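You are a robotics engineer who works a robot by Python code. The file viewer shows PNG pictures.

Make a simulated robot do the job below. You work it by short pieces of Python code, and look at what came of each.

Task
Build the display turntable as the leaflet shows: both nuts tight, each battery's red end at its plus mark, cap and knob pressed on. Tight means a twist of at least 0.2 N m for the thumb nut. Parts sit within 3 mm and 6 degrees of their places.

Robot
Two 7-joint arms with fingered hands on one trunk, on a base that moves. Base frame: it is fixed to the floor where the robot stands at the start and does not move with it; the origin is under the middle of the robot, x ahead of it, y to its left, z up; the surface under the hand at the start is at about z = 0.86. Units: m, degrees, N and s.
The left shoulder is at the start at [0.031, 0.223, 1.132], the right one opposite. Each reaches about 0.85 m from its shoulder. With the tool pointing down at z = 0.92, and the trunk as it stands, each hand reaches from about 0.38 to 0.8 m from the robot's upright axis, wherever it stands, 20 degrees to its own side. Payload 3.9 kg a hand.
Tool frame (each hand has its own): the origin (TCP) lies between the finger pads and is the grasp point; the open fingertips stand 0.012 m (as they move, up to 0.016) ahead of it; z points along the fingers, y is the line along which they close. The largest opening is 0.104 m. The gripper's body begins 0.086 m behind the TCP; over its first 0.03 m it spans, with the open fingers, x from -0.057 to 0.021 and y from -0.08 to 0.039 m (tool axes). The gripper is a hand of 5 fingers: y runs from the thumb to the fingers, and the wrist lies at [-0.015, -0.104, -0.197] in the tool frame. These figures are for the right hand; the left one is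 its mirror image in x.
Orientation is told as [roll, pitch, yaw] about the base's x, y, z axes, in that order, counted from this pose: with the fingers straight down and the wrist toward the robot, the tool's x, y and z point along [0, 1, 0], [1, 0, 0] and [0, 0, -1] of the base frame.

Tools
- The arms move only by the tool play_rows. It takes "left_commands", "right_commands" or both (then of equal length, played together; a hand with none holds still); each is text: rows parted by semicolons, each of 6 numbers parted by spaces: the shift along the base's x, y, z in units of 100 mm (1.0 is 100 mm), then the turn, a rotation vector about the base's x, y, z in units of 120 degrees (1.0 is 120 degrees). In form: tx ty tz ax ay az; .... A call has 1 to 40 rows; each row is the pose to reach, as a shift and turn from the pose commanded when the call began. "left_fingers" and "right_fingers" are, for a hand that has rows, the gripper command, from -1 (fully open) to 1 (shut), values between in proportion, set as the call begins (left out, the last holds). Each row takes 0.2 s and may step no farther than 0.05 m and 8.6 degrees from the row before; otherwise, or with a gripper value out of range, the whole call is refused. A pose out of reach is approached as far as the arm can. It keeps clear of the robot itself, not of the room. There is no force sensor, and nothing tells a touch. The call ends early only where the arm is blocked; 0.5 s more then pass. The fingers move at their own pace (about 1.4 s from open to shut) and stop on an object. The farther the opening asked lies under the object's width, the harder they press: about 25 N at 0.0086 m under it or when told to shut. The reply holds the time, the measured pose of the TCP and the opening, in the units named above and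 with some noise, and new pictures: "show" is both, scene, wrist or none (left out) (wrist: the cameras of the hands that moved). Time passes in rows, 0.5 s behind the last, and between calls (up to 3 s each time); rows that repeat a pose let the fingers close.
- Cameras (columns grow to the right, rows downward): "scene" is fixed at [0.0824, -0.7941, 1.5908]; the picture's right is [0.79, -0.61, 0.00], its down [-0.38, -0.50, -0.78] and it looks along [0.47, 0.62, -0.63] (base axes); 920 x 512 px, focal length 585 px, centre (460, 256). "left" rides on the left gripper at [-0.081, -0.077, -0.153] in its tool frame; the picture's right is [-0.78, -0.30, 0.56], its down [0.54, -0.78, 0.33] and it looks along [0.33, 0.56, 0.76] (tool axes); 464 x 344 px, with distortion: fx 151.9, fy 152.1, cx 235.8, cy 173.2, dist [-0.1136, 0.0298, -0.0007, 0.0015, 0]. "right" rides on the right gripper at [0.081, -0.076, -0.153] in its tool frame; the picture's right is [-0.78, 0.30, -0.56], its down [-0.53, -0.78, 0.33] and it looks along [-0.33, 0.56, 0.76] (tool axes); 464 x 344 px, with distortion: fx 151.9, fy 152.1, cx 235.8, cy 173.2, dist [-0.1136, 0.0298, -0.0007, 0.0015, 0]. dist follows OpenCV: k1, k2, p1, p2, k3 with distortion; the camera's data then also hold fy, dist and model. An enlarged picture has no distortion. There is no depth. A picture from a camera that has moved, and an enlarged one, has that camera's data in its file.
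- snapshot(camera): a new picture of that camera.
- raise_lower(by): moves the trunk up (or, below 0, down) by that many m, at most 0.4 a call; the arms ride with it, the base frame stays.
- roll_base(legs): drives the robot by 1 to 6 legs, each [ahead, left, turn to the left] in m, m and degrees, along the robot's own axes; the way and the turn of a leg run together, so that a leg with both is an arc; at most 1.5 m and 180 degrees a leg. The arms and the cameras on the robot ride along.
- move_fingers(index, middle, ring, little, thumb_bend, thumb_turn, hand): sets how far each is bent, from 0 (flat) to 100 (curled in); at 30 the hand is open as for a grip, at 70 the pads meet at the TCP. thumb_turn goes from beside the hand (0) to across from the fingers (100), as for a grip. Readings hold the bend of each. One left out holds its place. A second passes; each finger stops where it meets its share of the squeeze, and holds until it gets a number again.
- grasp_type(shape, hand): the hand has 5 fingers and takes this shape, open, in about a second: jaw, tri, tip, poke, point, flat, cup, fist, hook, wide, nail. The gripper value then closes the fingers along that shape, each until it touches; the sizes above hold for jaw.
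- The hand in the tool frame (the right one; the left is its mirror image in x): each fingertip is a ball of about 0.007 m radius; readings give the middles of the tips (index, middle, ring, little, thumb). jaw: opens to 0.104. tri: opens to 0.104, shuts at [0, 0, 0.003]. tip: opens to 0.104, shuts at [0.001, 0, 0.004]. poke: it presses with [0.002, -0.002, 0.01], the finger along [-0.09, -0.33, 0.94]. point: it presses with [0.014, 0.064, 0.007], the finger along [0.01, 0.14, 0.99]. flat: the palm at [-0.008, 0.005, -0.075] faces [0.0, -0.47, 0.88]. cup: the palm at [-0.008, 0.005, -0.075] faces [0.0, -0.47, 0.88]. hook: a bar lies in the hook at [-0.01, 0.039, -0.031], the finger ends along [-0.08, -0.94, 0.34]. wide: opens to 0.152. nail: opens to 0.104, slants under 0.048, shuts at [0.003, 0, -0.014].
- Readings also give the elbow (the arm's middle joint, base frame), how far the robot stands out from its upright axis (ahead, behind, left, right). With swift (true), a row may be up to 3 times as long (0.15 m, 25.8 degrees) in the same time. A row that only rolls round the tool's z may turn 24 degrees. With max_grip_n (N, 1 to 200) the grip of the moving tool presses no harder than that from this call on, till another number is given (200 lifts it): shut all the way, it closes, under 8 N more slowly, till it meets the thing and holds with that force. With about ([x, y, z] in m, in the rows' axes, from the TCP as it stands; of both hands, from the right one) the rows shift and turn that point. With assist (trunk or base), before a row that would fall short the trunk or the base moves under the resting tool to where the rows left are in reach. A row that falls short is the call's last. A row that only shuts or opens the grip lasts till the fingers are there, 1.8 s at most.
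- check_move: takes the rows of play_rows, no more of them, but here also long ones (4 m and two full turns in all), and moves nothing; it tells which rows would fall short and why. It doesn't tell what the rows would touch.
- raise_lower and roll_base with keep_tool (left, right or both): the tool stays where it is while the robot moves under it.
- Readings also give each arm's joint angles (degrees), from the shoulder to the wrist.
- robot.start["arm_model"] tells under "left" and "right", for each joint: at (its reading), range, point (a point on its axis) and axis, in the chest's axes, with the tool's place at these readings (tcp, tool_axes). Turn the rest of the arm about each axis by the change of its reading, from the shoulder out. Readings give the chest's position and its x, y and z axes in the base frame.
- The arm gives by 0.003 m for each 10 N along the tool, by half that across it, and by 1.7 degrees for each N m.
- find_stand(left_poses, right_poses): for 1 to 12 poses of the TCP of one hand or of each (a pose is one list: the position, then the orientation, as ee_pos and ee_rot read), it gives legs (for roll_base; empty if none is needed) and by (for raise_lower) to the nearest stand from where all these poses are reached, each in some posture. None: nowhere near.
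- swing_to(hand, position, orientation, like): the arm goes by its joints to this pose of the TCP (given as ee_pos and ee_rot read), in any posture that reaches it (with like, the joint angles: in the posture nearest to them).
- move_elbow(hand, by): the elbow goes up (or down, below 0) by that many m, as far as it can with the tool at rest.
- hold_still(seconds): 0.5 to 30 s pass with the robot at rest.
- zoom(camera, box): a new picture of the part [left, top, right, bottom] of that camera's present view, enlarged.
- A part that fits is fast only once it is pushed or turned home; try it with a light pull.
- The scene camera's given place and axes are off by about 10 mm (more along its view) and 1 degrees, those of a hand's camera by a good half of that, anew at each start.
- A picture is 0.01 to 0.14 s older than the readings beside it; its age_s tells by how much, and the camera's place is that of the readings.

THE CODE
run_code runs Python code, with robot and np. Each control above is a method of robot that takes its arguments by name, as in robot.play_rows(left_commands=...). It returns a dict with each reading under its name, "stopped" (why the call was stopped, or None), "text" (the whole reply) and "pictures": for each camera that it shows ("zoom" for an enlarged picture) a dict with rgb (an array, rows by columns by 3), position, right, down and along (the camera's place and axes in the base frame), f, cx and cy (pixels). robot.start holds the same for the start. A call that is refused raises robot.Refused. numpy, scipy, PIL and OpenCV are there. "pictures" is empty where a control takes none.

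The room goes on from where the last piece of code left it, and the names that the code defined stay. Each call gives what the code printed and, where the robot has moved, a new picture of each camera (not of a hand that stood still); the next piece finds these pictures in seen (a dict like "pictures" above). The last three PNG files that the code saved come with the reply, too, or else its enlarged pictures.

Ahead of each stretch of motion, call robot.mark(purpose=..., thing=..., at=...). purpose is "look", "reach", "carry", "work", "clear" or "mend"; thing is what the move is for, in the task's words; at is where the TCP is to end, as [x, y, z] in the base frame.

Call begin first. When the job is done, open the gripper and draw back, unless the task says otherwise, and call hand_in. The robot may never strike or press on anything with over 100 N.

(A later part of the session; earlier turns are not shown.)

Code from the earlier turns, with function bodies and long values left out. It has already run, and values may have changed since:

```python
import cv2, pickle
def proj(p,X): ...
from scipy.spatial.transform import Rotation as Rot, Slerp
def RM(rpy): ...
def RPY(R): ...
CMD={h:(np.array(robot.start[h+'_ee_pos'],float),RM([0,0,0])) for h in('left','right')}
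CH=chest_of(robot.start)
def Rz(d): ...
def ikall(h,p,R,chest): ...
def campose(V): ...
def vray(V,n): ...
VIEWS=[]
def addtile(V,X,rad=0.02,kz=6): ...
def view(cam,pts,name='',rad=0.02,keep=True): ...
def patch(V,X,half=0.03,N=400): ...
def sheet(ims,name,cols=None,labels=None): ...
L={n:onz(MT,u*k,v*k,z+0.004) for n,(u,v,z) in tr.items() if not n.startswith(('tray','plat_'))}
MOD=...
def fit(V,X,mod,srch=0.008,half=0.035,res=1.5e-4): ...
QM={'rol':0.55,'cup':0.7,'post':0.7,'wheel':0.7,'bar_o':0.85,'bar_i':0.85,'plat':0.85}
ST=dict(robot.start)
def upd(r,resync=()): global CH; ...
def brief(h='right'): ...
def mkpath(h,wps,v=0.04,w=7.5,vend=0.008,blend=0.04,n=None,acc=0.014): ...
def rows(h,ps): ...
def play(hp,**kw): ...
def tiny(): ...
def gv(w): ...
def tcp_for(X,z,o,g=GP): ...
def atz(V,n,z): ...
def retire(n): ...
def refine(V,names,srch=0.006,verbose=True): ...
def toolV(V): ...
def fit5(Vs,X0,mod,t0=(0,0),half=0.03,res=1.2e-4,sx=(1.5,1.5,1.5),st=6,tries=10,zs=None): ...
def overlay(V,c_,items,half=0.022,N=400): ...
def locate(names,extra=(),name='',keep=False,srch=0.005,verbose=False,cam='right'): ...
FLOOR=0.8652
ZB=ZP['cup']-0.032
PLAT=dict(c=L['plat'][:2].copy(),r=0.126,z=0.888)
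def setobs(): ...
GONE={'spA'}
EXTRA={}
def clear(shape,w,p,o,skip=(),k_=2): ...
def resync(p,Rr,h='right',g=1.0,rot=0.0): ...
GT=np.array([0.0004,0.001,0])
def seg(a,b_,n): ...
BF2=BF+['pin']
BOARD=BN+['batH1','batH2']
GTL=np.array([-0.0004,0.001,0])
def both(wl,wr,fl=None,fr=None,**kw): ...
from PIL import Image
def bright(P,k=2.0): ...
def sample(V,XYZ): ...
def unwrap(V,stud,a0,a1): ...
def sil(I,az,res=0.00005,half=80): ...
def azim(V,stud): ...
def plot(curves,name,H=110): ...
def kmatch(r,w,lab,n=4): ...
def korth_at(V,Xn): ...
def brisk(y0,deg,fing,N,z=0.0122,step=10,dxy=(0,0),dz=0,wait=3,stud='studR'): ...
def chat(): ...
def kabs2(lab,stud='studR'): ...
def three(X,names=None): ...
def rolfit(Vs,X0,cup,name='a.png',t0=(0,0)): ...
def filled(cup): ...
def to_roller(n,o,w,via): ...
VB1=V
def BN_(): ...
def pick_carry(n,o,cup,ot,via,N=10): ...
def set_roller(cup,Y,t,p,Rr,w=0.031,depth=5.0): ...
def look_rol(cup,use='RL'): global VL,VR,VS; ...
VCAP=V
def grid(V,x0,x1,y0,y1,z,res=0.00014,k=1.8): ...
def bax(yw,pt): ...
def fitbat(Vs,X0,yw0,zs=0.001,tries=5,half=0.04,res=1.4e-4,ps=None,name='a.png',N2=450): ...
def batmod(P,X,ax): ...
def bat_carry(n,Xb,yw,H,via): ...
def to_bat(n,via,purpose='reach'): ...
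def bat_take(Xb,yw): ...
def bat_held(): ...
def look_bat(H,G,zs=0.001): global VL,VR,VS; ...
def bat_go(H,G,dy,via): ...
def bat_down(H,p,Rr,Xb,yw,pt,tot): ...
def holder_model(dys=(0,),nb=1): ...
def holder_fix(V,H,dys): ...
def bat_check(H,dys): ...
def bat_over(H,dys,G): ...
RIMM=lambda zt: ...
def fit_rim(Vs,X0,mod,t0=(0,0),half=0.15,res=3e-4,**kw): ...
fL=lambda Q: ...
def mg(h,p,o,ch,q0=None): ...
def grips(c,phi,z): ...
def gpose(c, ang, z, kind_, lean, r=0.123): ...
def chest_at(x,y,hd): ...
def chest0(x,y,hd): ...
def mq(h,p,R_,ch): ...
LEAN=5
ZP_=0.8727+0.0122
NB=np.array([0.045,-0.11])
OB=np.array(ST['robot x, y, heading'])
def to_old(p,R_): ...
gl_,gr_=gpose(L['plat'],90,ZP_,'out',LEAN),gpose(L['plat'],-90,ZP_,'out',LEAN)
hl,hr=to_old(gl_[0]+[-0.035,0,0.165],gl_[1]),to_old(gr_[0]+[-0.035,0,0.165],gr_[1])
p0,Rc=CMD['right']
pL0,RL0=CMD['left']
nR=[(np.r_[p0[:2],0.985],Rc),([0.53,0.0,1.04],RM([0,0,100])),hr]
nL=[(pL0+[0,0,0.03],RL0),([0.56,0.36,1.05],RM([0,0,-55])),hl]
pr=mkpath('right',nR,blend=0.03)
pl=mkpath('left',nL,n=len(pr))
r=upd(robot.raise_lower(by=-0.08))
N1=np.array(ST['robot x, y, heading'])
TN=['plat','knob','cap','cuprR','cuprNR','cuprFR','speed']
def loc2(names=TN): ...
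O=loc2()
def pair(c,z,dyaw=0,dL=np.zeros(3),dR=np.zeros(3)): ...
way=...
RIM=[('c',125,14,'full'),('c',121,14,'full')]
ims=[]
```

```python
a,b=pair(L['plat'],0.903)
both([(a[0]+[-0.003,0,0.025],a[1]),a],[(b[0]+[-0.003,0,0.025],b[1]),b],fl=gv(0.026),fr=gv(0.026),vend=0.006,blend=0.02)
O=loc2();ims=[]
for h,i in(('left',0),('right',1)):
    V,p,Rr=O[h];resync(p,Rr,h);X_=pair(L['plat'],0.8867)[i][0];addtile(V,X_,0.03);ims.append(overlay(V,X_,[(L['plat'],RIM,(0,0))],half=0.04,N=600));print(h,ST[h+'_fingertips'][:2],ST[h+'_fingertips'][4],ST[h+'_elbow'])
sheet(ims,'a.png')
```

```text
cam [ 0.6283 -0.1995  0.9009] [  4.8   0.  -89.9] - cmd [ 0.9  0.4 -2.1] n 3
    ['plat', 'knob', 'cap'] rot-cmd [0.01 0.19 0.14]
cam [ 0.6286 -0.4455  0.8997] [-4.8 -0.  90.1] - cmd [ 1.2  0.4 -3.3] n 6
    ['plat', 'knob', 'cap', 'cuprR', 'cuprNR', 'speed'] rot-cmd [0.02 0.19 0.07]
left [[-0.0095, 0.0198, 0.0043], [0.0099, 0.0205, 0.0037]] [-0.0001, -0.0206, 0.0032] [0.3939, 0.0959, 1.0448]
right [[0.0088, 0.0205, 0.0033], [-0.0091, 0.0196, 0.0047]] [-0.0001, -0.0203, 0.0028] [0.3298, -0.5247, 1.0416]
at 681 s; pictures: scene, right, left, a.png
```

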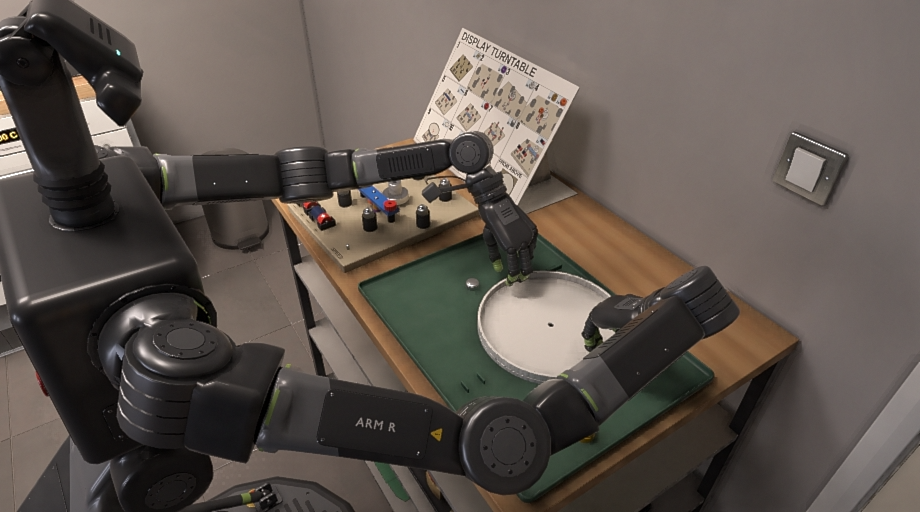

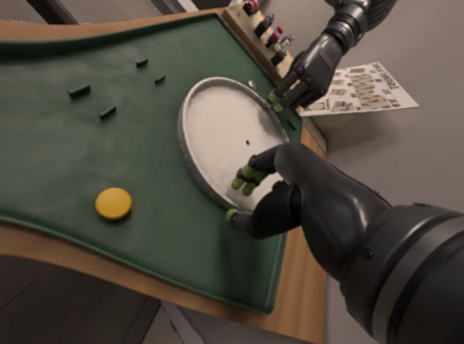

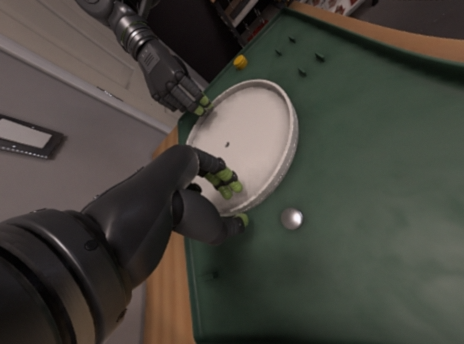

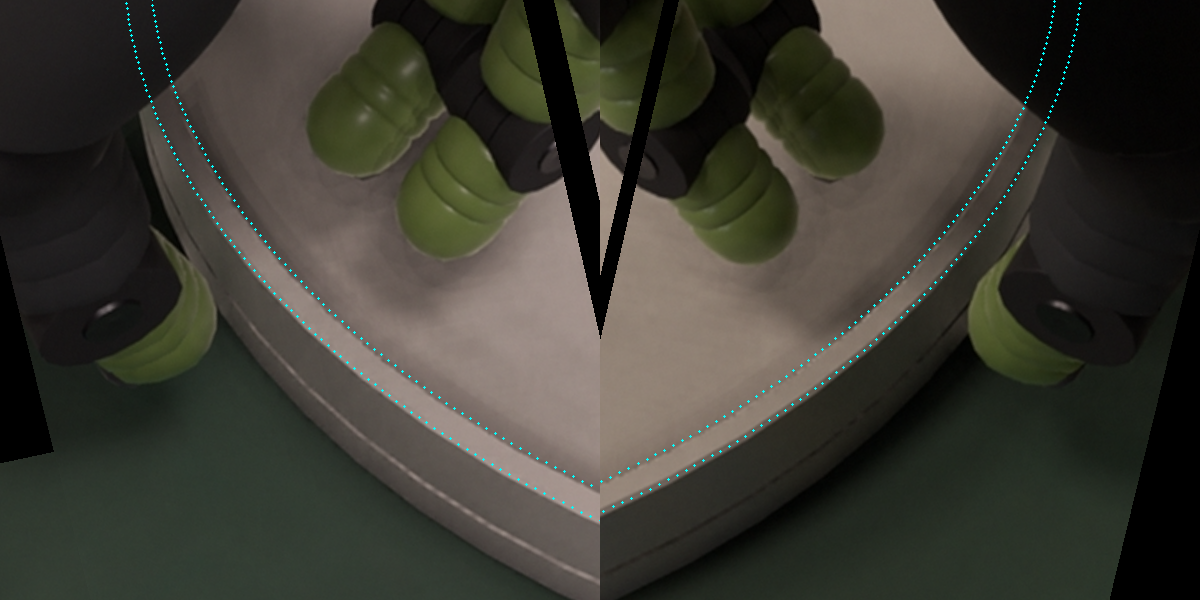

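```python
a,b=pair(L['plat'],0.8846)
both([a],[b],vend=0.005)
play({'left':[CMD['left']],'right':[CMD['right']]},left_fingers=1,right_fingers=1,max_grip_n=20)
def tipsay():
    for h in('left','right'):print(h,'w',ST[h+'_gripper_width'],ST[h+'_fingertips'][:2],ST[h+'_fingertips'][4],np.round((np.array(ST[h+'_ee_pos'])-CMD[h][0])*1000,1))
tipsay()
def plook(names,X0,t0=(0,0),name='a.png',show=True):
    global PV
    PV={}
    for h in('left','right'):
        V=view(h,[],keep=False)
        if names:refine(V,names,0.005)
        for a in np.arange(0,360,24):addtile(V,X0+[0.123*np.cos(np.radians(a)),0.123*np.sin(np.radians(a)),0.01],0.03,4)
        addtile(V,X0,0.015);addtile(V,X0,0.13,2);PV[h]=V
    Y,t,q=fit5(list(PV.values()),X0,RIM+[('c',125,-7.3,'front')],t0,half=0.15,res=3e-4,tries=3,sx=(1,1,1),st=0.5)
    print('rim q %.2f'%q,np.round(Y,4),'tilt',np.round(t,2))
    for h,V in PV.items():
        p,Rr=toolV(V);f=fit(V,Y,MOD['plat'],0.003);print('  ',h,'tcp-platter',np.round((p-Y)*1000,1),'hole off',np.round((atz(V,f['n'],Y[2])-Y)[:2]*1000,1),'q %.2f'%f['q'])
    if show:sheet([overlay(V,Y,[(Y,RIM+MOD['plat'],t)],half=0.16,N=700) for V in PV.values()],name)
    return Y,t
Y0,t0=plook(['knob','cap','cuprR','cuprNR','speed'],L['plat'],show=False)
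robot.mark(purpose='carry',thing='platter',at=pair(L['pin'],0.951)[1][0].tolist())
play({h:[(CMD[h][0]+[0,0,z],CMD[h][1]) for z in(0.003,0.008,0.013)] for h in('left','right')});tipsay()
Y,t=plook(['knob','cap','cuprR','cuprNR','speed'],Y0+[0,0,0.012])
```

```text
left w 0.0002 [[-0.01, 0.0064, 0.004], [0.0082, 0.0058, 0.0038]] [-0.0012, -0.0061, 0.0022] [-0.2  0.3  0.4]
right w 0.0001 [[0.0096, 0.0056, 0.0037], [-0.006, 0.0058, 0.0033]] [0.0008, -0.0069, 0.0025] [0.3 0.7 0.5]
left n 2 med 0.03 max 0.04 d [ 0.5 -2.4  1.6] [ 0.03  0.03 -0.08]
right n 4 med 0.18 max 0.67 d [0.3 2.3 1. ] [ 0.05 -0.   -0.05]
rim q 0.61 [ 0.6262 -0.3232  0.8729] tilt [-0.52 -0.05]
   left tcp-platter [ -0.2 122.5  12. ] hole off [ 0.6 -0.3] q 0.99
   right tcp-platter [   1.3 -122.    11.4] hole off [-0.4 -0.6] q 0.99
left w 0.0002 [[-0.01, 0.0064, 0.004], [0.0082, 0.0058, 0.0038]] [-0.0012, -0.0061, 0.0022] [0.4 0.1 0.3]
right w 0.0001 [[0.0096, 0.0056, 0.0037], [-0.0072, 0.0059, 0.0039]] [0.0008, -0.0069, 0.0025] [-0.4  0.2 -1.6]
left n 2 med 0.02 max 0.02 d [ 0.9 -1.   0.9] [-0.04  0.08 -0.03]
right n 3 med 0.31 max 0.60 d [ 0.4  0.7 -0.5] [ 0.06  0.01 -0.08]
rim q 0.61 [ 0.6265 -0.3234  0.8851] tilt [-1.09 -0.46]
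   left tcp-platter [  0.5 122.1  12.2] hole off [ 0.4 -0.1] q 0.99
   right tcp-platter [   0.7 -122.6   11. ] hole off [-0.1 -0.7] q 0.99
at 686 s; pictures: scene, right, left, a.png
```

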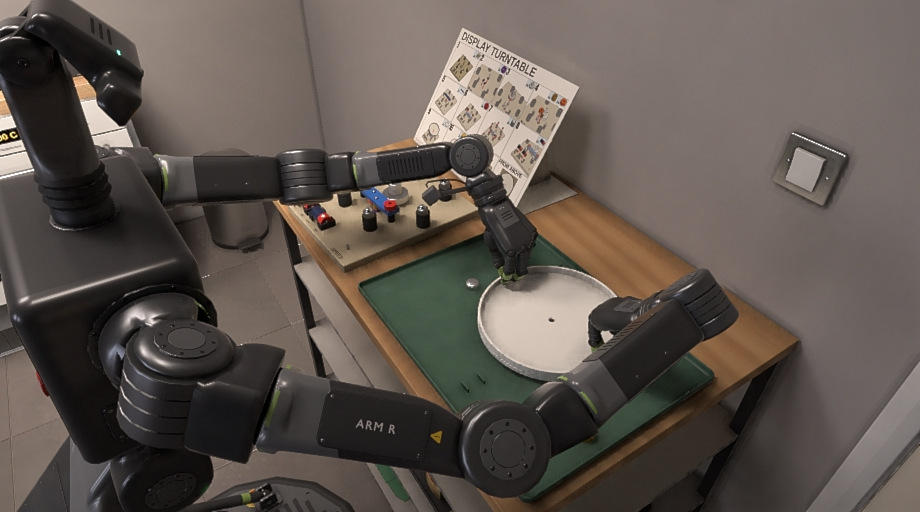

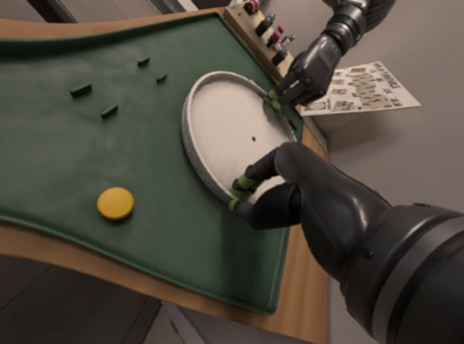

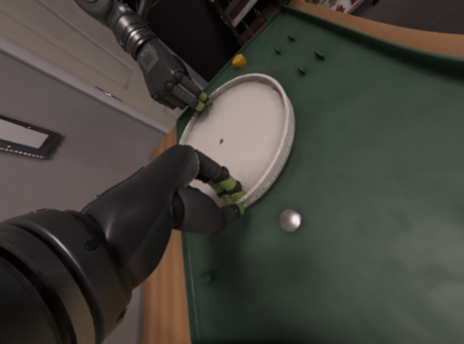

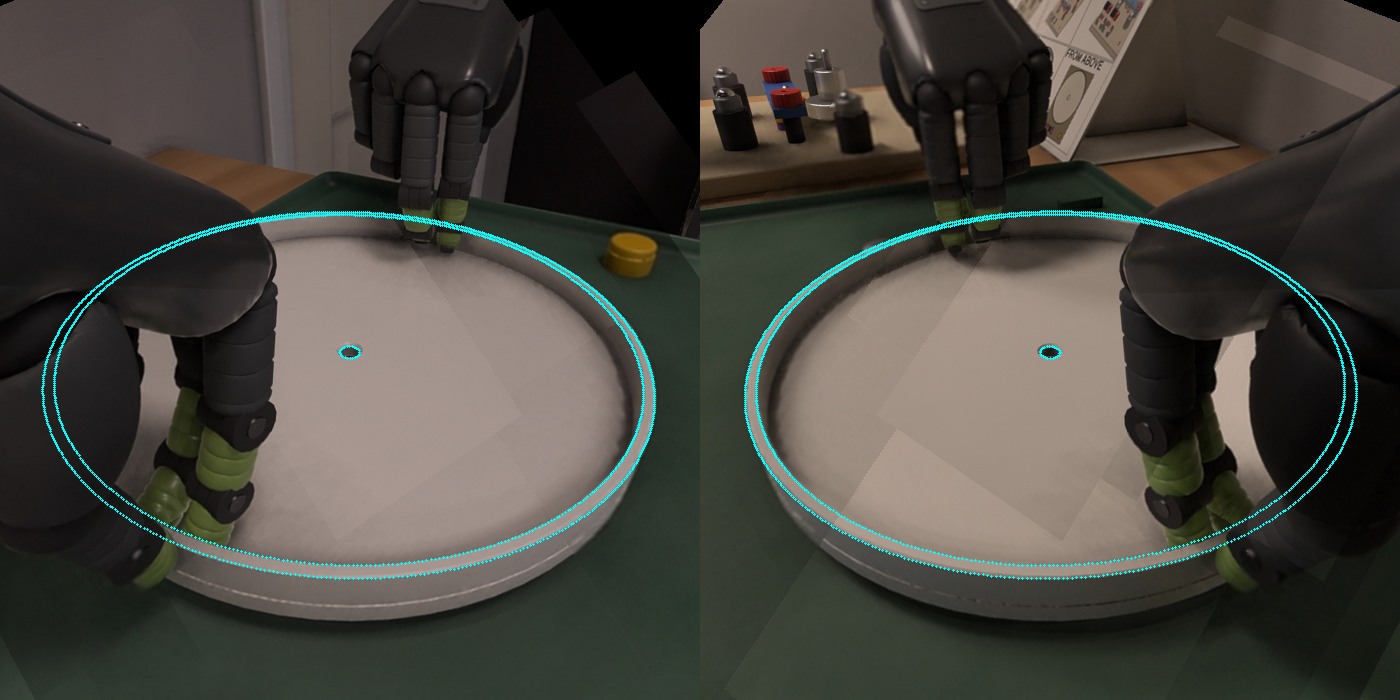

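```python
def rigid(dps,Yc=None,Q=None,**kw):
    # both hands through the same shifts; optional small turn Q about Yc, spread over the rows
    out={}
    for h in('left','right'):
        p0,Rc=CMD[h];ps=[]
        for i,d in enumerate(dps):
            if Q is None:ps.append((p0+d,Rc))
            else:
                q=Rot.from_rotvec(Q*min(1,(i+1)/2)).as_matrix();ps.append((Yc+q@(p0-Yc)+d,q@Rc))
        out[h]=ps
    t_=robot.check_move(left_commands=rows('left',out['left']),right_commands=rows('right',out['right']))['text']
    if 'short' in t_:raise RuntimeError(t_)
    return play(out,**kw)
p0,Rc=CMD['right'];T_=np.r_[L['pin'][:2],0.9625];off=p0-Y
ps=mkpath('right',[(np.r_[Y[:2]+[-0.003,0.01],0.93]+off,Rc),(np.r_[0.617,-0.19,0.98]+off,Rc),(np.r_[T_[:2],0.98]+off,Rc),(T_+off,Rc)],v=0.035,acc=0.008,vend=0.004,blend=0.03)
print(len(ps),[np.round((p_-off)[1:],3).tolist() for p_,_ in ps[::2]])
rigid([p_-p0 for p_,_ in ps]);tipsay()
Y,t=plook(BF2,T_)
print(np.round((Y-T_)*1000,1),[list(V['obs']) for V in PV.values()])
```

```text
21 [[-0.322, 0.893], [-0.308, 0.928], [-0.25, 0.956], [-0.184, 0.978], [-0.115, 0.98], [-0.045, 0.98], [0.025, 0.98], [0.086, 0.98], [0.128, 0.98], [0.143, 0.971], [0.143, 0.962]]
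left w 0.0002 [[-0.01, 0.0064, 0.004], [0.0082, 0.0058, 0.0038]] [-0.0012, -0.0061, 0.0022] [-0.3  1.5  0.2]
right w 0.0001 [[0.0089, 0.0048, 0.0047], [-0.0072, 0.0059, 0.0039]] [0.0008, -0.0069, 0.0025] [ 0.5  2.4 -0.4]
too few ['speed']
right n 2 med 0.04 max 0.04 d [-0.4  0.6  0.2] [-0.11 -0.05  0.06]
rim q 0.56 [0.6055 0.1441 0.9624] tilt [-0.92  0.23]
   left tcp-platter [  1.  122.7  11.3] hole off [1.3 0.5] q 0.99
   right tcp-platter [  -0.3 -121.2   11.8] hole off [-1.5  0.3] q 0.99
[ 0.8  1.3 -0.1] [['speed'], ['cuprNR', 'speed']]
at 691 s; pictures: scene, right, left, a.png
```

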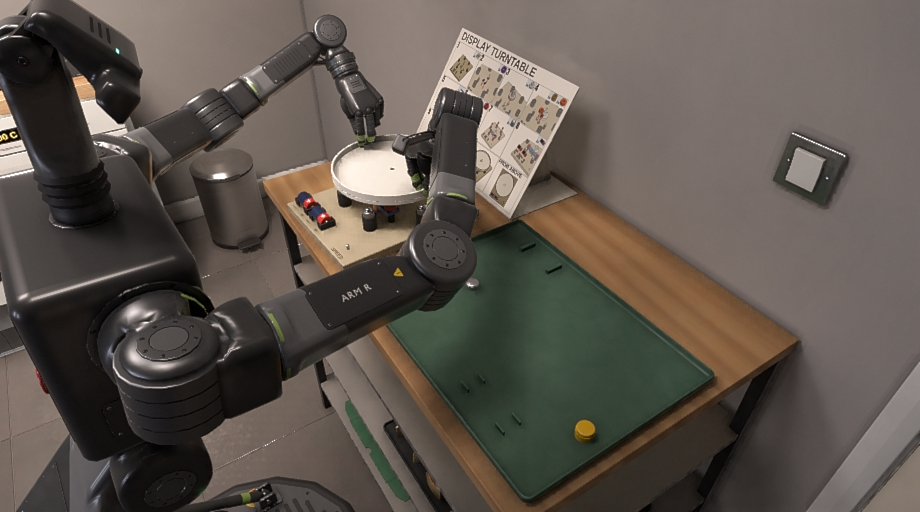

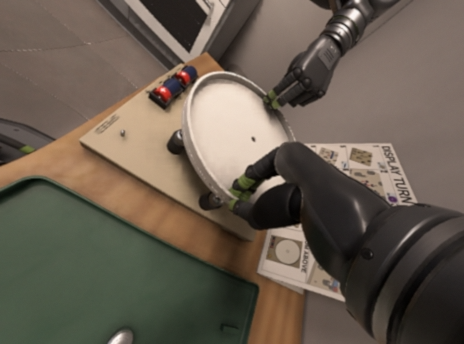

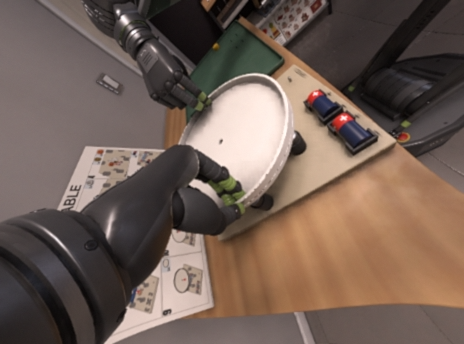

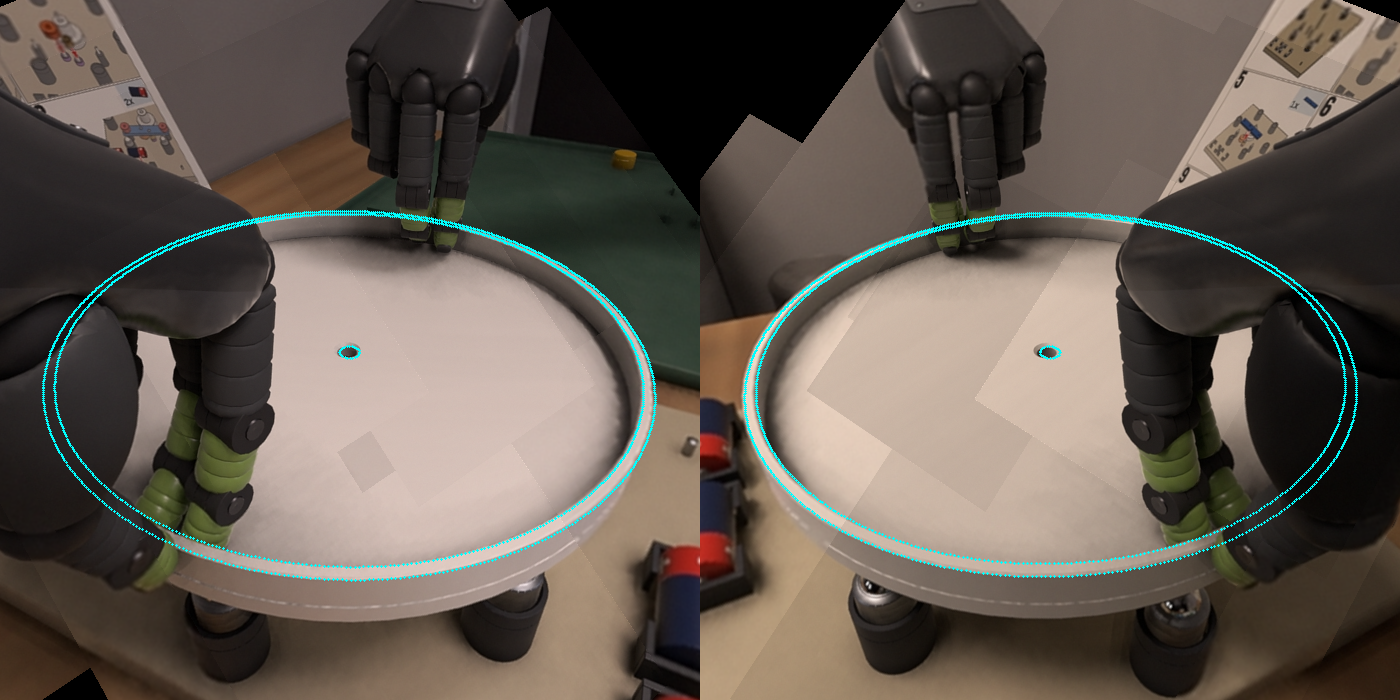

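```python
MOD['foot']=[('s',15,-6,-30),('c',15,-32,'front'),('c',15,-0.3,'front')];QM['foot']=0.6
FT=[]
for c_n in('FL','L','NL','NR','R','FR'):
    n='foot'+c_n;L[n]=L['cup'+c_n].copy();FT.append(n)
    if n not in BOARD:BOARD.append(n)
def hole_look(X0,name='a.png'):
    global HV
    HV={};rays=[];ims=[]
    for h,ns in(('left',['footL','footNL','speed','knob']),('right',['footR','footNR','speed','cap']),('scene',['footNR','footNL','speed','cap','knob'])):
        V=view(h,[X0],keep=False,rad=0.015);refine(V,ns,0.005);f=fit(V,X0,MOD['plat'],0.004);rays.append(vray(V,f['n']));HV[h]=V
        print('  ',h,list(V['obs']),'hole q %.2f'%f['q'],'at given z',np.round((atz(V,f['n'],X0[2])-np.r_[L['pin'][:2],X0[2]])*1000,1))
    A_=sum(np.eye(3)-np.outer(d,d) for C,d in rays);Yh=np.linalg.solve(A_,sum((np.eye(3)-np.outer(d,d))@C for C,d in rays))
    print('hole-pin',np.round((Yh-L['pin'])*1000,1),'miss',[round(float(np.linalg.norm(np.cross(Yh-C,d))*1000),2) for C,d in rays])
    sheet([overlay(V,Yh,[(Yh,MOD['plat'],(0,0)),(L['pin'],MOD['pin'],(0,0))],half=0.02,N=400) for V in HV.values()],name);return Yh
Yh=hole_look(Y)
```

```text
left n 4 med 0.17 max 0.44 d [ 0.   1.4 -0.9] [ 0.19  0.49 -0.38]
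   left ['footL', 'footNL', 'speed', 'knob'] hole q 0.99 at given z [0.1 4.4 0. ]
right n 3 med 0.04 max 0.06 d [-0.2  0.6 -0.2] [-0.12 -0.04  0.04]
   right ['footR', 'footNR', 'speed'] hole q 0.99 at given z [-0.5  1.9  0. ]
scene n 5 med 0.13 max 0.18 d [-0.  0.  0.] [ 0.   -0.   -0.03]
   scene ['footNR', 'footNL', 'speed', 'cap', 'knob'] hole q 0.93 at given z [-0.6  2.8  0. ]
hole-pin [ 0.2  3.6 11.8] miss [0.34, 0.38, 0.37]
at 691 s; pictures: a.png
```

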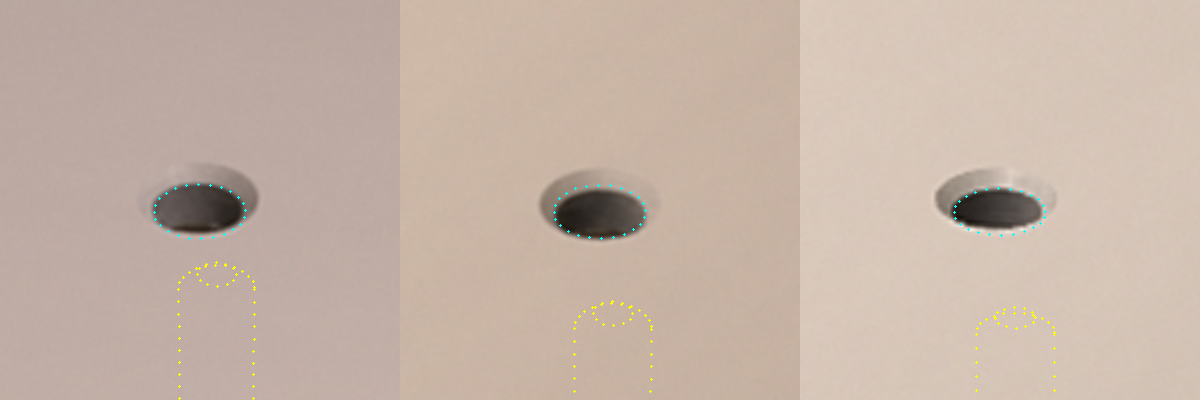

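```python
d=np.array([-0.0001,-0.0034,0])
rigid([d*0.6+[0,0,-0.001],d+[0,0,-0.0025]],Yh,np.radians([0,0.6,0]))
Yh=hole_look(np.r_[L['pin'][:2],Yh[2]-0.0025])
```

```text
left n 4 med 0.15 max 0.35 d [-0.9  0.4  0.8] [ 0.21  0.42 -0.3 ]
   left ['footL', 'footNL', 'speed', 'knob'] hole q 0.99 at given z [1.1 1.3 0. ]
right n 2 med 0.04 max 0.04 d [ 0.9 -0.1  0.2] [-0.04  0.08  0.14]
   right ['footNR', 'speed'] hole q 0.99 at given z [0.4 0.6 0. ]
scene n 4 med 0.08 max 0.12 d [-0.3 -0.2  0. ] [-0.01  0.02 -0.02]
   scene ['footNR', 'speed', 'cap', 'knob'] hole q 0.94 at given z [0.9 1.5 0. ]
hole-pin [0.9 1.3 9.1] miss [0.25, 0.36, 0.21]
at 691 s; pictures: scene, a.png
```

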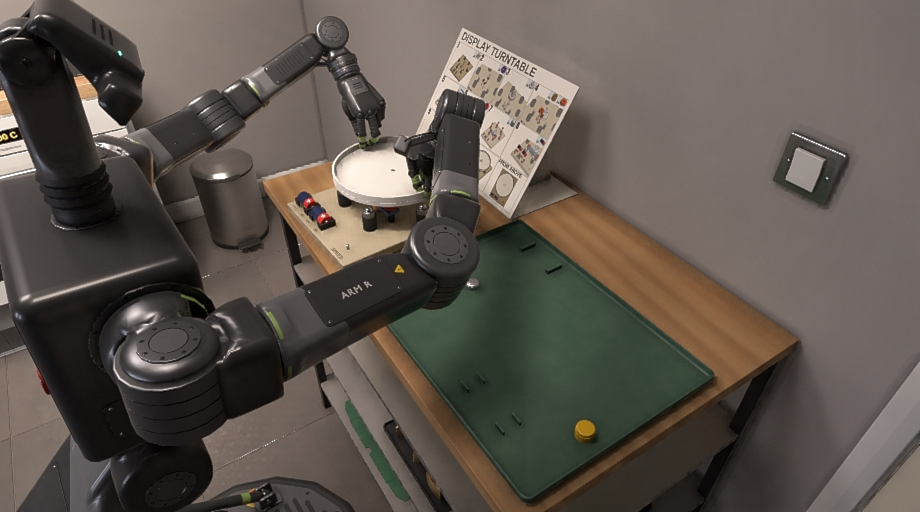

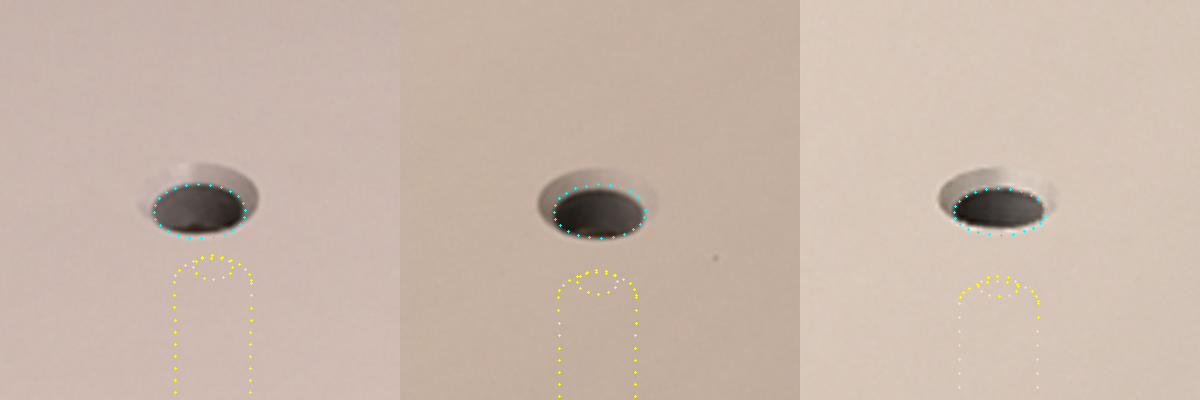

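```python
d=np.array([-0.0009,-0.0012,0])
rigid([d+[0,0,-z/1000] for z in(0.5,2,4,6,8.5)]);tipsay()
Xp=L['pin'].copy();HV={h:view(h,[Xp],keep=False,rad=0.015) for h in('left','right','scene')}
sheet([patch(V,Xp,0.02,400) for V in HV.values()],'a.png')
```

```text
left w 0.0002 [[-0.0085, 0.0044, 0.0044], [0.0071, 0.0031, 0.0031]] [-0.0012, -0.0062, 0.0016] [ 0.7  0.7 -0.2]
right w 0.0001 [[0.0071, 0.0043, 0.0037], [-0.009, 0.0054, 0.0037]] [0.0022, -0.0032, 0.0022] [-0.7  3.5 -1. ]
at 693 s; pictures: scene, right, left, a.png
```

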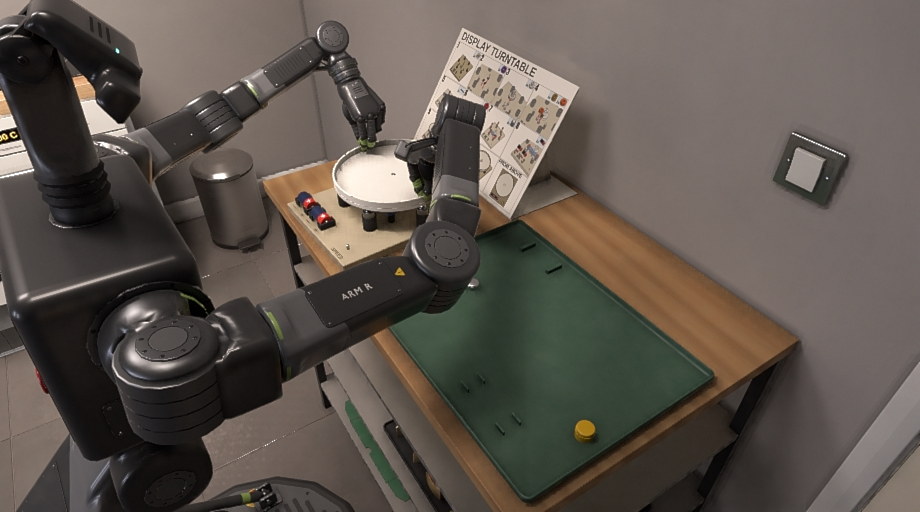

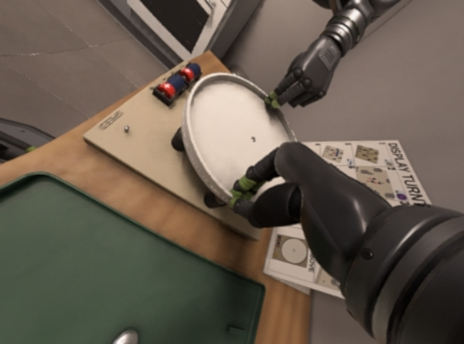

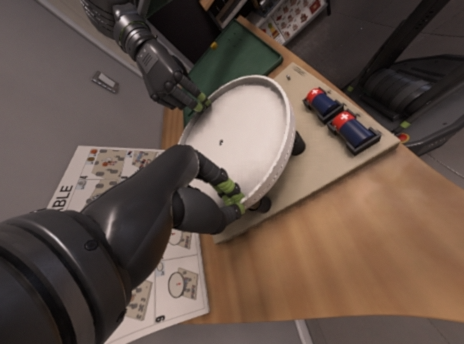

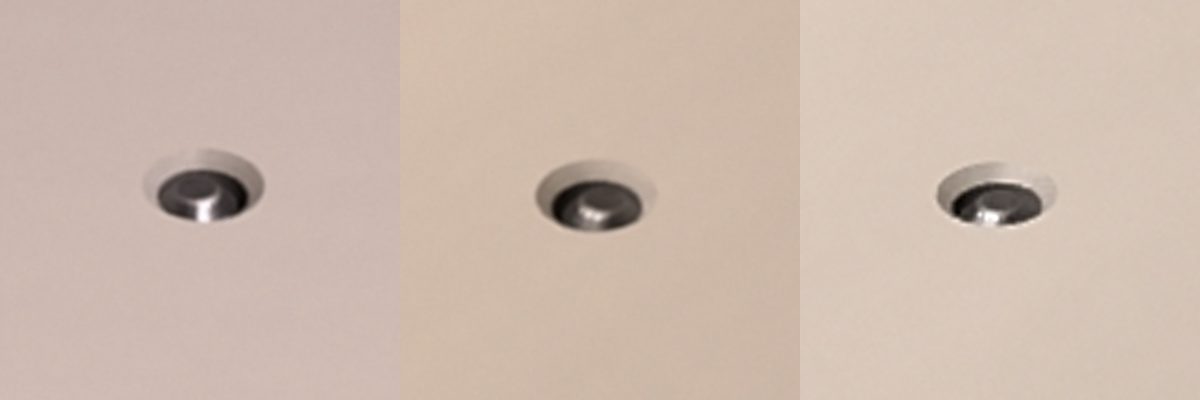

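```python
rigid([np.array([0,0,-z/1000]) for z in(3,6.5,9.5,11,11.7)]);tipsay()
Y,t=plook(['footL','footNL','footR','footNR','speed'],np.r_[L['pin'][:2],0.9395],name='b.png')
assert Y[2]<0.9425
robot.mark(purpose='clear',thing='platter',at=(CMD['right'][0]+[0,0,0.05]).tolist())
play({'left':[CMD['left']],'right':[CMD['right']]},left_fingers=gv(0.026),right_fingers=gv(0.026))
Y,t=plook(['footL','footNL','footR','footNR','speed'],np.r_[L['pin'][:2],0.9395],show=False)
sheet([patch(V,Y,0.02,400) for V in list(PV.values())+[view('scene',[Y],keep=False)]],'a.png')
```

```text
left w 0.0002 [[-0.007, 0.0049, 0.0042], [0.0071, 0.0031, 0.0031]] [-0.0014, -0.0044, 0.0011] [-0.8  2.7  1. ]
right w 0.0001 [[0.0098, 0.0021, 0.0041], [-0.0134, 0.0057, 0.005]] [0.0005, 0.0003, 0.0009] [-0.2  3.9  7.3]
too few ['speed']
too few ['speed']
rim q 0.55 [0.6046 0.1411 0.9403] tilt [ 0.   -0.08]
   left tcp-platter [  1.1 121.6  13. ] hole off [ 2.3 -0.9] q 0.68
   right tcp-platter [  -1.3 -122.    20.6] hole off [-0.5  1.5] q 0.73
too few ['speed']
too few ['speed']
rim q 0.59 [0.6041 0.1435 0.9404] tilt [-0.21 -0.35]
   left tcp-platter [  1.4 119.2  11.8] hole off [ 1.4 -0.7] q 0.67
   right tcp-platter [   0.  -127.1   13.3] hole off [0.5 1.3] q 0.70
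at 697 s; pictures: scene, right, left, b.png, a.png
```

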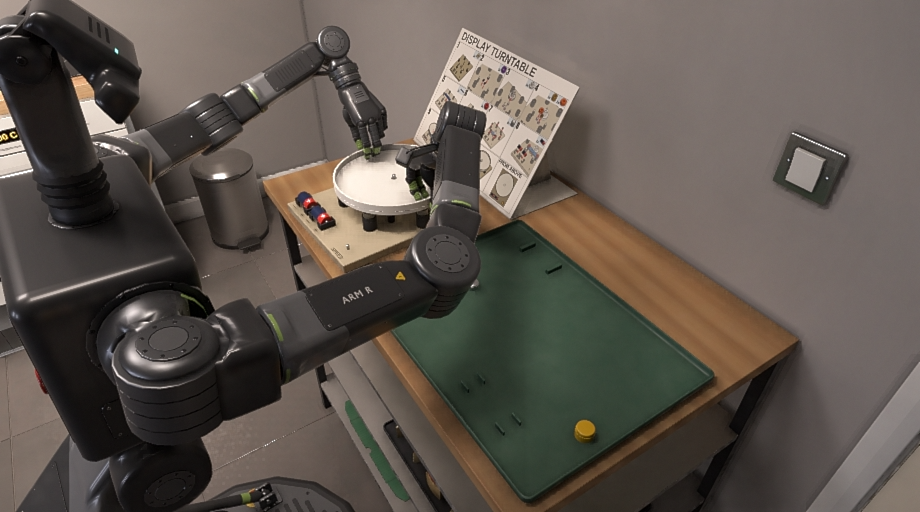

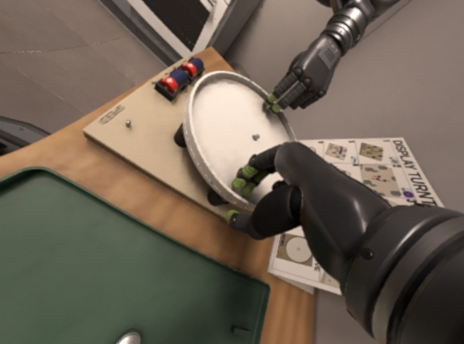

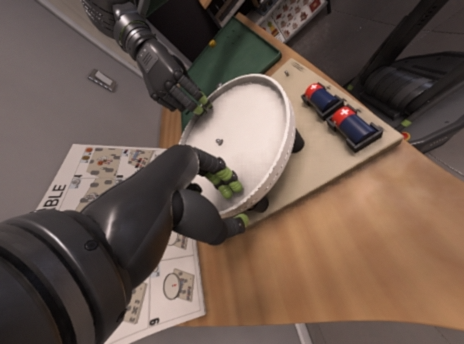

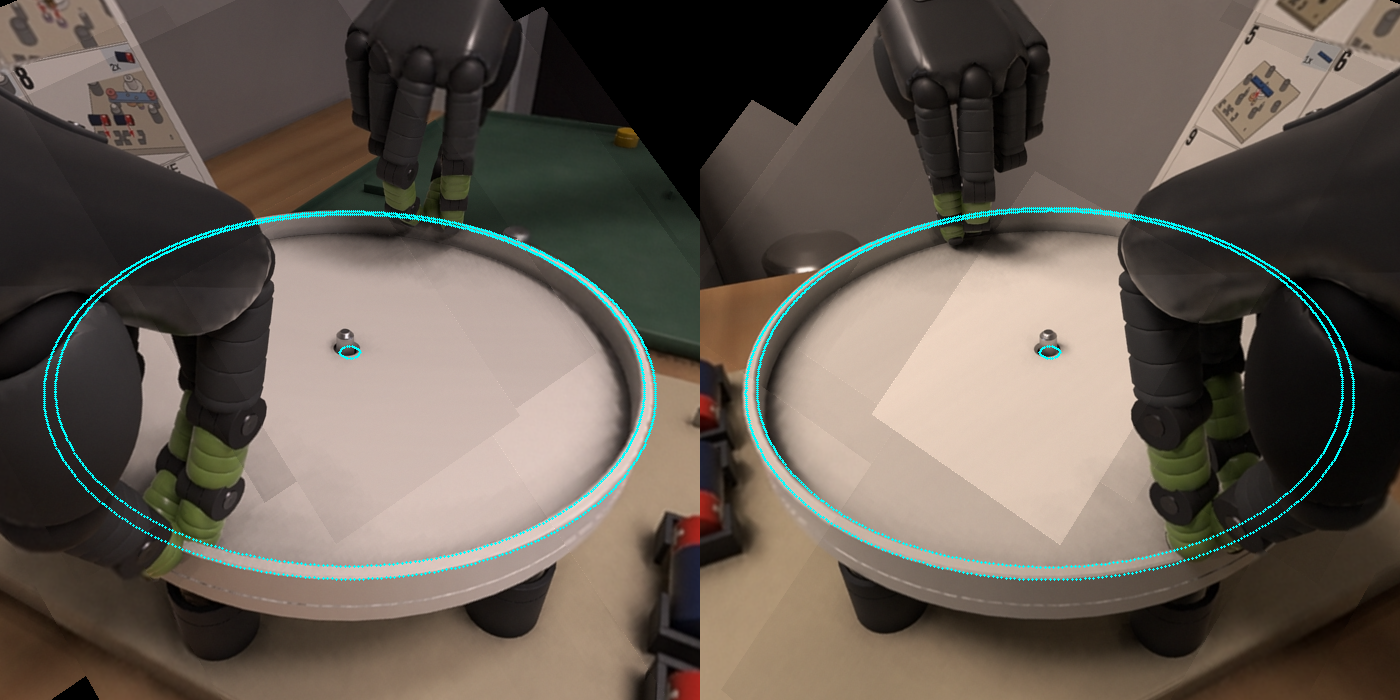

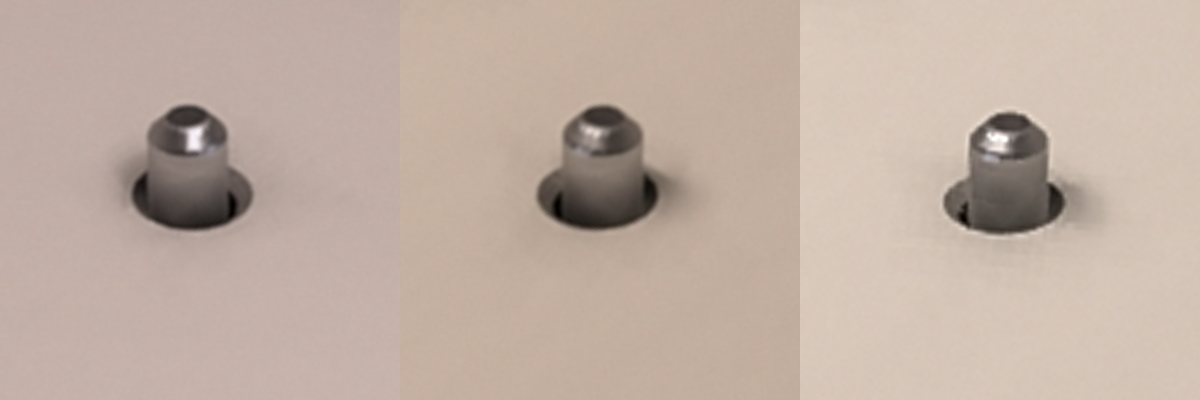

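```python
im=Image.open('leaf.png');print(im.size);im.save('a.png')
Vs_=view('scene',[],keep=False);VRk=view('right',[L['cap']],keep=False)
ims=[]
for V_ in VIEWS+[VB1,VCAP]:
    for n in('knob','cap'):
        if n in V_['obs'] and V_['cam']!='scene':
            C_=campose(V_)[0];ims.append((n,np.linalg.norm(C_-L[n]),V_))
out=[]
for n in('knob','cap'):
    cand=sorted([i for i in ims if i[0]==n],key=lambda t:t[1])
    for i in (cand[0],cand[len(cand)//3],cand[2*len(cand)//3]):out.append(bright(patch(i[2],L[n]-[0,0,0.005],0.022,380),1.4))
    sc=[V_ for V_ in VIEWS if V_['cam']=='scene' and n in V_['obs']];out.append(bright(patch(sc[0],L[n]-[0,0,0.005],0.022,380),1.4))
sheet(out,'b.png',4)
```

```text
(920, 512)
at 697 s; pictures: a.png, b.png
```

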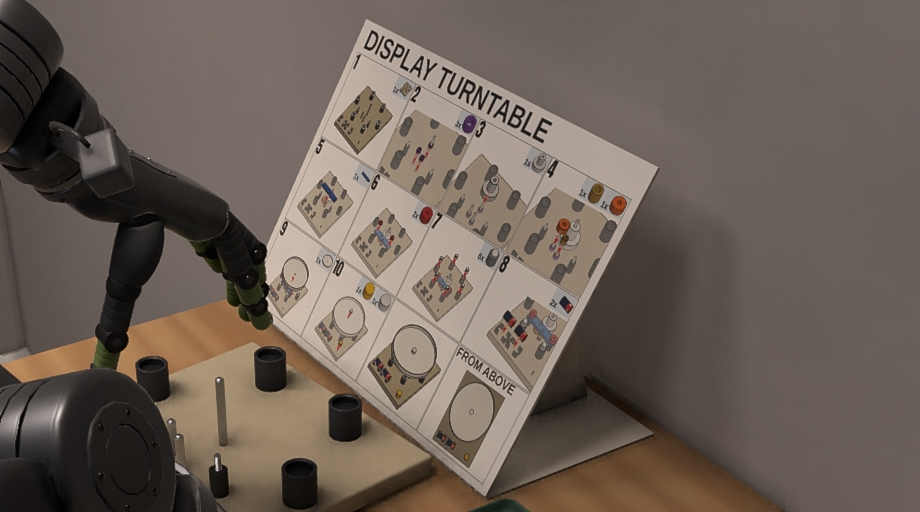

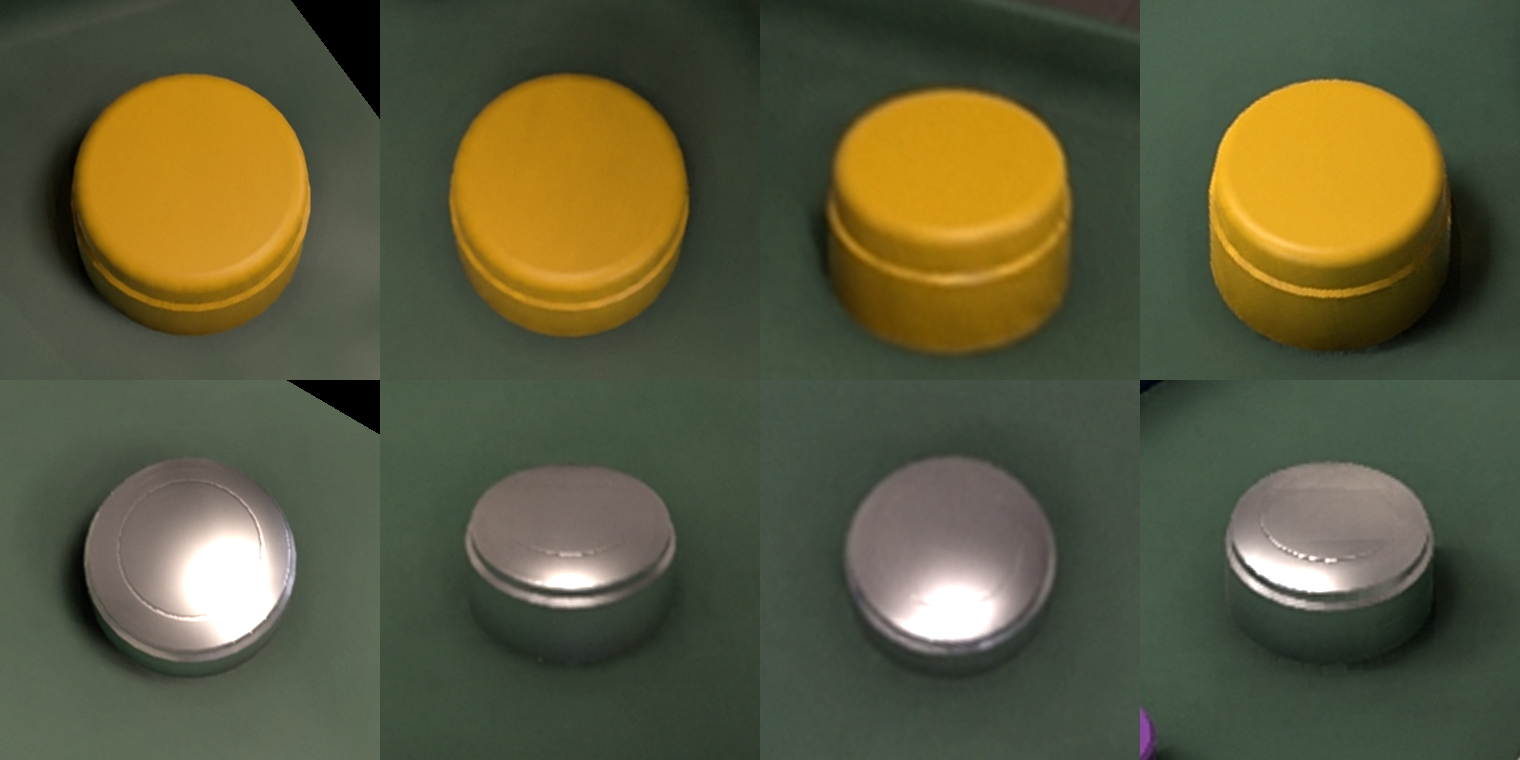

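```python
pc_=L['pin'][:2];EXTRA['platB']=[(*(pc_+0.123*np.array([np.cos(a),np.sin(a)])),.002,0.954) for a in np.linspace(0,6.283,240)]
retire('plat');GONE.add('plat');PLAT['z']=0.5;setobs();print(GTL)
GTL=np.array([-0.0002,0.0006,0])
for y in(30,45,60,75):print(y,clear('tri',0.038,tcp_for(L['speed'],ZB+0.0145,[0,0,y],GT),[0,0,y],['speed'],2),mq('right',L['speed'],[0,0,y],CH),mq('right',L['knob'],[0,0,y],CH),clear('tri',0.04,tcp_for(L['knob'],FLOOR+0.0145,[0,0,y],GT),[0,0,y],['knob'],1))
OK_,OC_=[0,0,55],[0,0,-40];ZK=FLOOR+0.0145;ZC=FLOOR+0.0108
hk,hc=tcp_for(L['knob'],ZK+0.024,OK_,GT),tcp_for(L['cap'],ZC+0.022,OC_,GTL)
pL0,RL0=CMD['left'];p0,Rc=CMD['right']
wl=[(pL0+[0,0,0.04],RL0),([0.595,-0.04,0.995],[0,0,-55]),(np.r_[hc[:2],0.95],OC_),(hc,OC_)]
wr=[(p0+[0,0,0.04],Rc),([0.55,-0.36,0.985],[0,0,68]),(np.r_[hk[:2],0.95],OK_),(hk,OK_)]
kw=dict(vend=0.006,blend=0.025);n_=max(len(mkpath('left',wl,**kw)),len(mkpath('right',wr,**kw)));pl,pr=mkpath('left',wl,n=n_,**kw),mkpath('right',wr,n=n_,**kw)
print(n_,min(np.linalg.norm(a[0]-b[0]) for a,b in zip(pl,pr)),robot.check_move(left_commands=rows('left',pl),right_commands=rows('right',pr))['text'][:200])
for h,ps in(('left',pl),('right',pr)):
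    q=np.array(ST[h+'_joint angles']);es=[]
    for p_,R_ in ps:
        Q,M,E=ikall(h,p_,R_,CH);j=np.abs(Q-q).sum(1).argmin();q=Q[j];es.append(E[j])
    print(h,np.round(q),M[j].round(),np.round(es[::3]+es[-1:],2).tolist(),[np.round(p_[1:],3).tolist() for p_,_ in ps[:5]])
tiny()
```

```text
[-0.0004  0.001   0.    ]
30 [(9.1, 'platB'), (16.3, 'cuprNR')] 24 43 [(8.5, 'rim')]
45 [(8.5, 'platB'), (15.9, 'cuprNR')] 27 50 [(2.9, 'rim')]
60 [(11.9, 'platB'), (21.1, 'cuprNR')] 30 52 [(-1.2, 'rim')]
75 [(6.3, 'platB'), (17.8, 'cuprNR')] 31 44 [(-3.5, 'rim')]
20 0.2460082726446525 every row is in reach
left fingertips at the last pose, as now bent (base frame): [[0.592, -0.179, 0.895], [0.603, -0.166, 0.895], [0.593, -0.136, 0.954], [0.599, -0.127, 0.961], [0.566, -0.146, 0.896
left [ 75.  15. -69.  89.  52. -72.  29.] 38.0 [[0.32, 0.34, 1.07], [0.32, 0.34, 1.07], [0.33, 0.32, 1.06], [0.36, 0.28, 1.06], [0.38, 0.23, 1.06], [0.39, 0.18, 1.04], [0.39, 0.18, 1.03], [0.38, 0.19, 1.03]] [[0.262, 0.964], [0.26, 0.984], [0.238, 0.993], [0.204, 0.993], [0.17, 0.993]]
right [ 77.  77. -74.  89. 114. -63. -51.] 50.0 [[0.41, -0.31, 1.1], [0.4, -0.4, 1.12], [0.36, -0.5, 1.12], [0.3, -0.57, 1.11], [0.22, -0.62, 1.12], [0.17, -0.64, 1.13], [0.17, -0.64, 1.11], [0.17, -0.64, 1.11]] [[0.016, 0.966], [0.01, 0.988], [-0.025, 0.992], [-0.064, 0.991], [-0.104, 0.99]]
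at 697 s; pictures: scene
```

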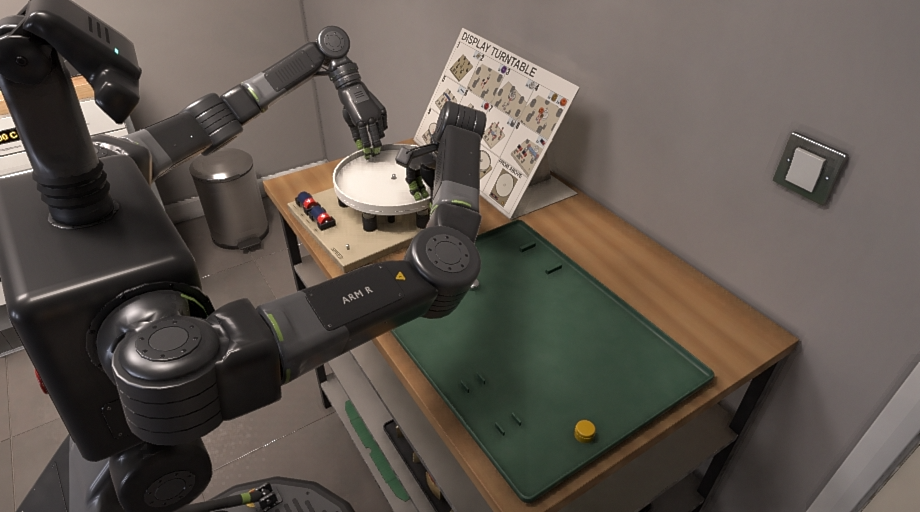

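```python
Vw=view('left',[],keep=False)
for X_ in([0.2,-1.0,0.5],[0.2,-1.0,0.0],[0.5,-1.2,0.6],[-0.1,-0.9,0.4],[0.2,-1.2,1.0]):addtile(Vw,X_,0.4,2.5)
P=patch(Vw,[0.25,-1.0,0.45],0.9,900);P['rgb']=bright(P,1.7)
for y in(-0.6,-0.8,-1.0,-1.2,-1.4):
    for u,v in proj(P,seg([-0.3,y,0],[0.9,y,0],60)[0]):cv2.circle(P['rgb'],(int(u),int(v)),1,(0,255,255),-1)
    u,v=proj(P,np.array([[0.0,y,0]]))[0];cv2.putText(P['rgb'],str(y),(int(u),int(v)),0,0.5,(255,255,0))
sheet([P],'a.png')
```

```text
at 697 s; pictures: a.png
```

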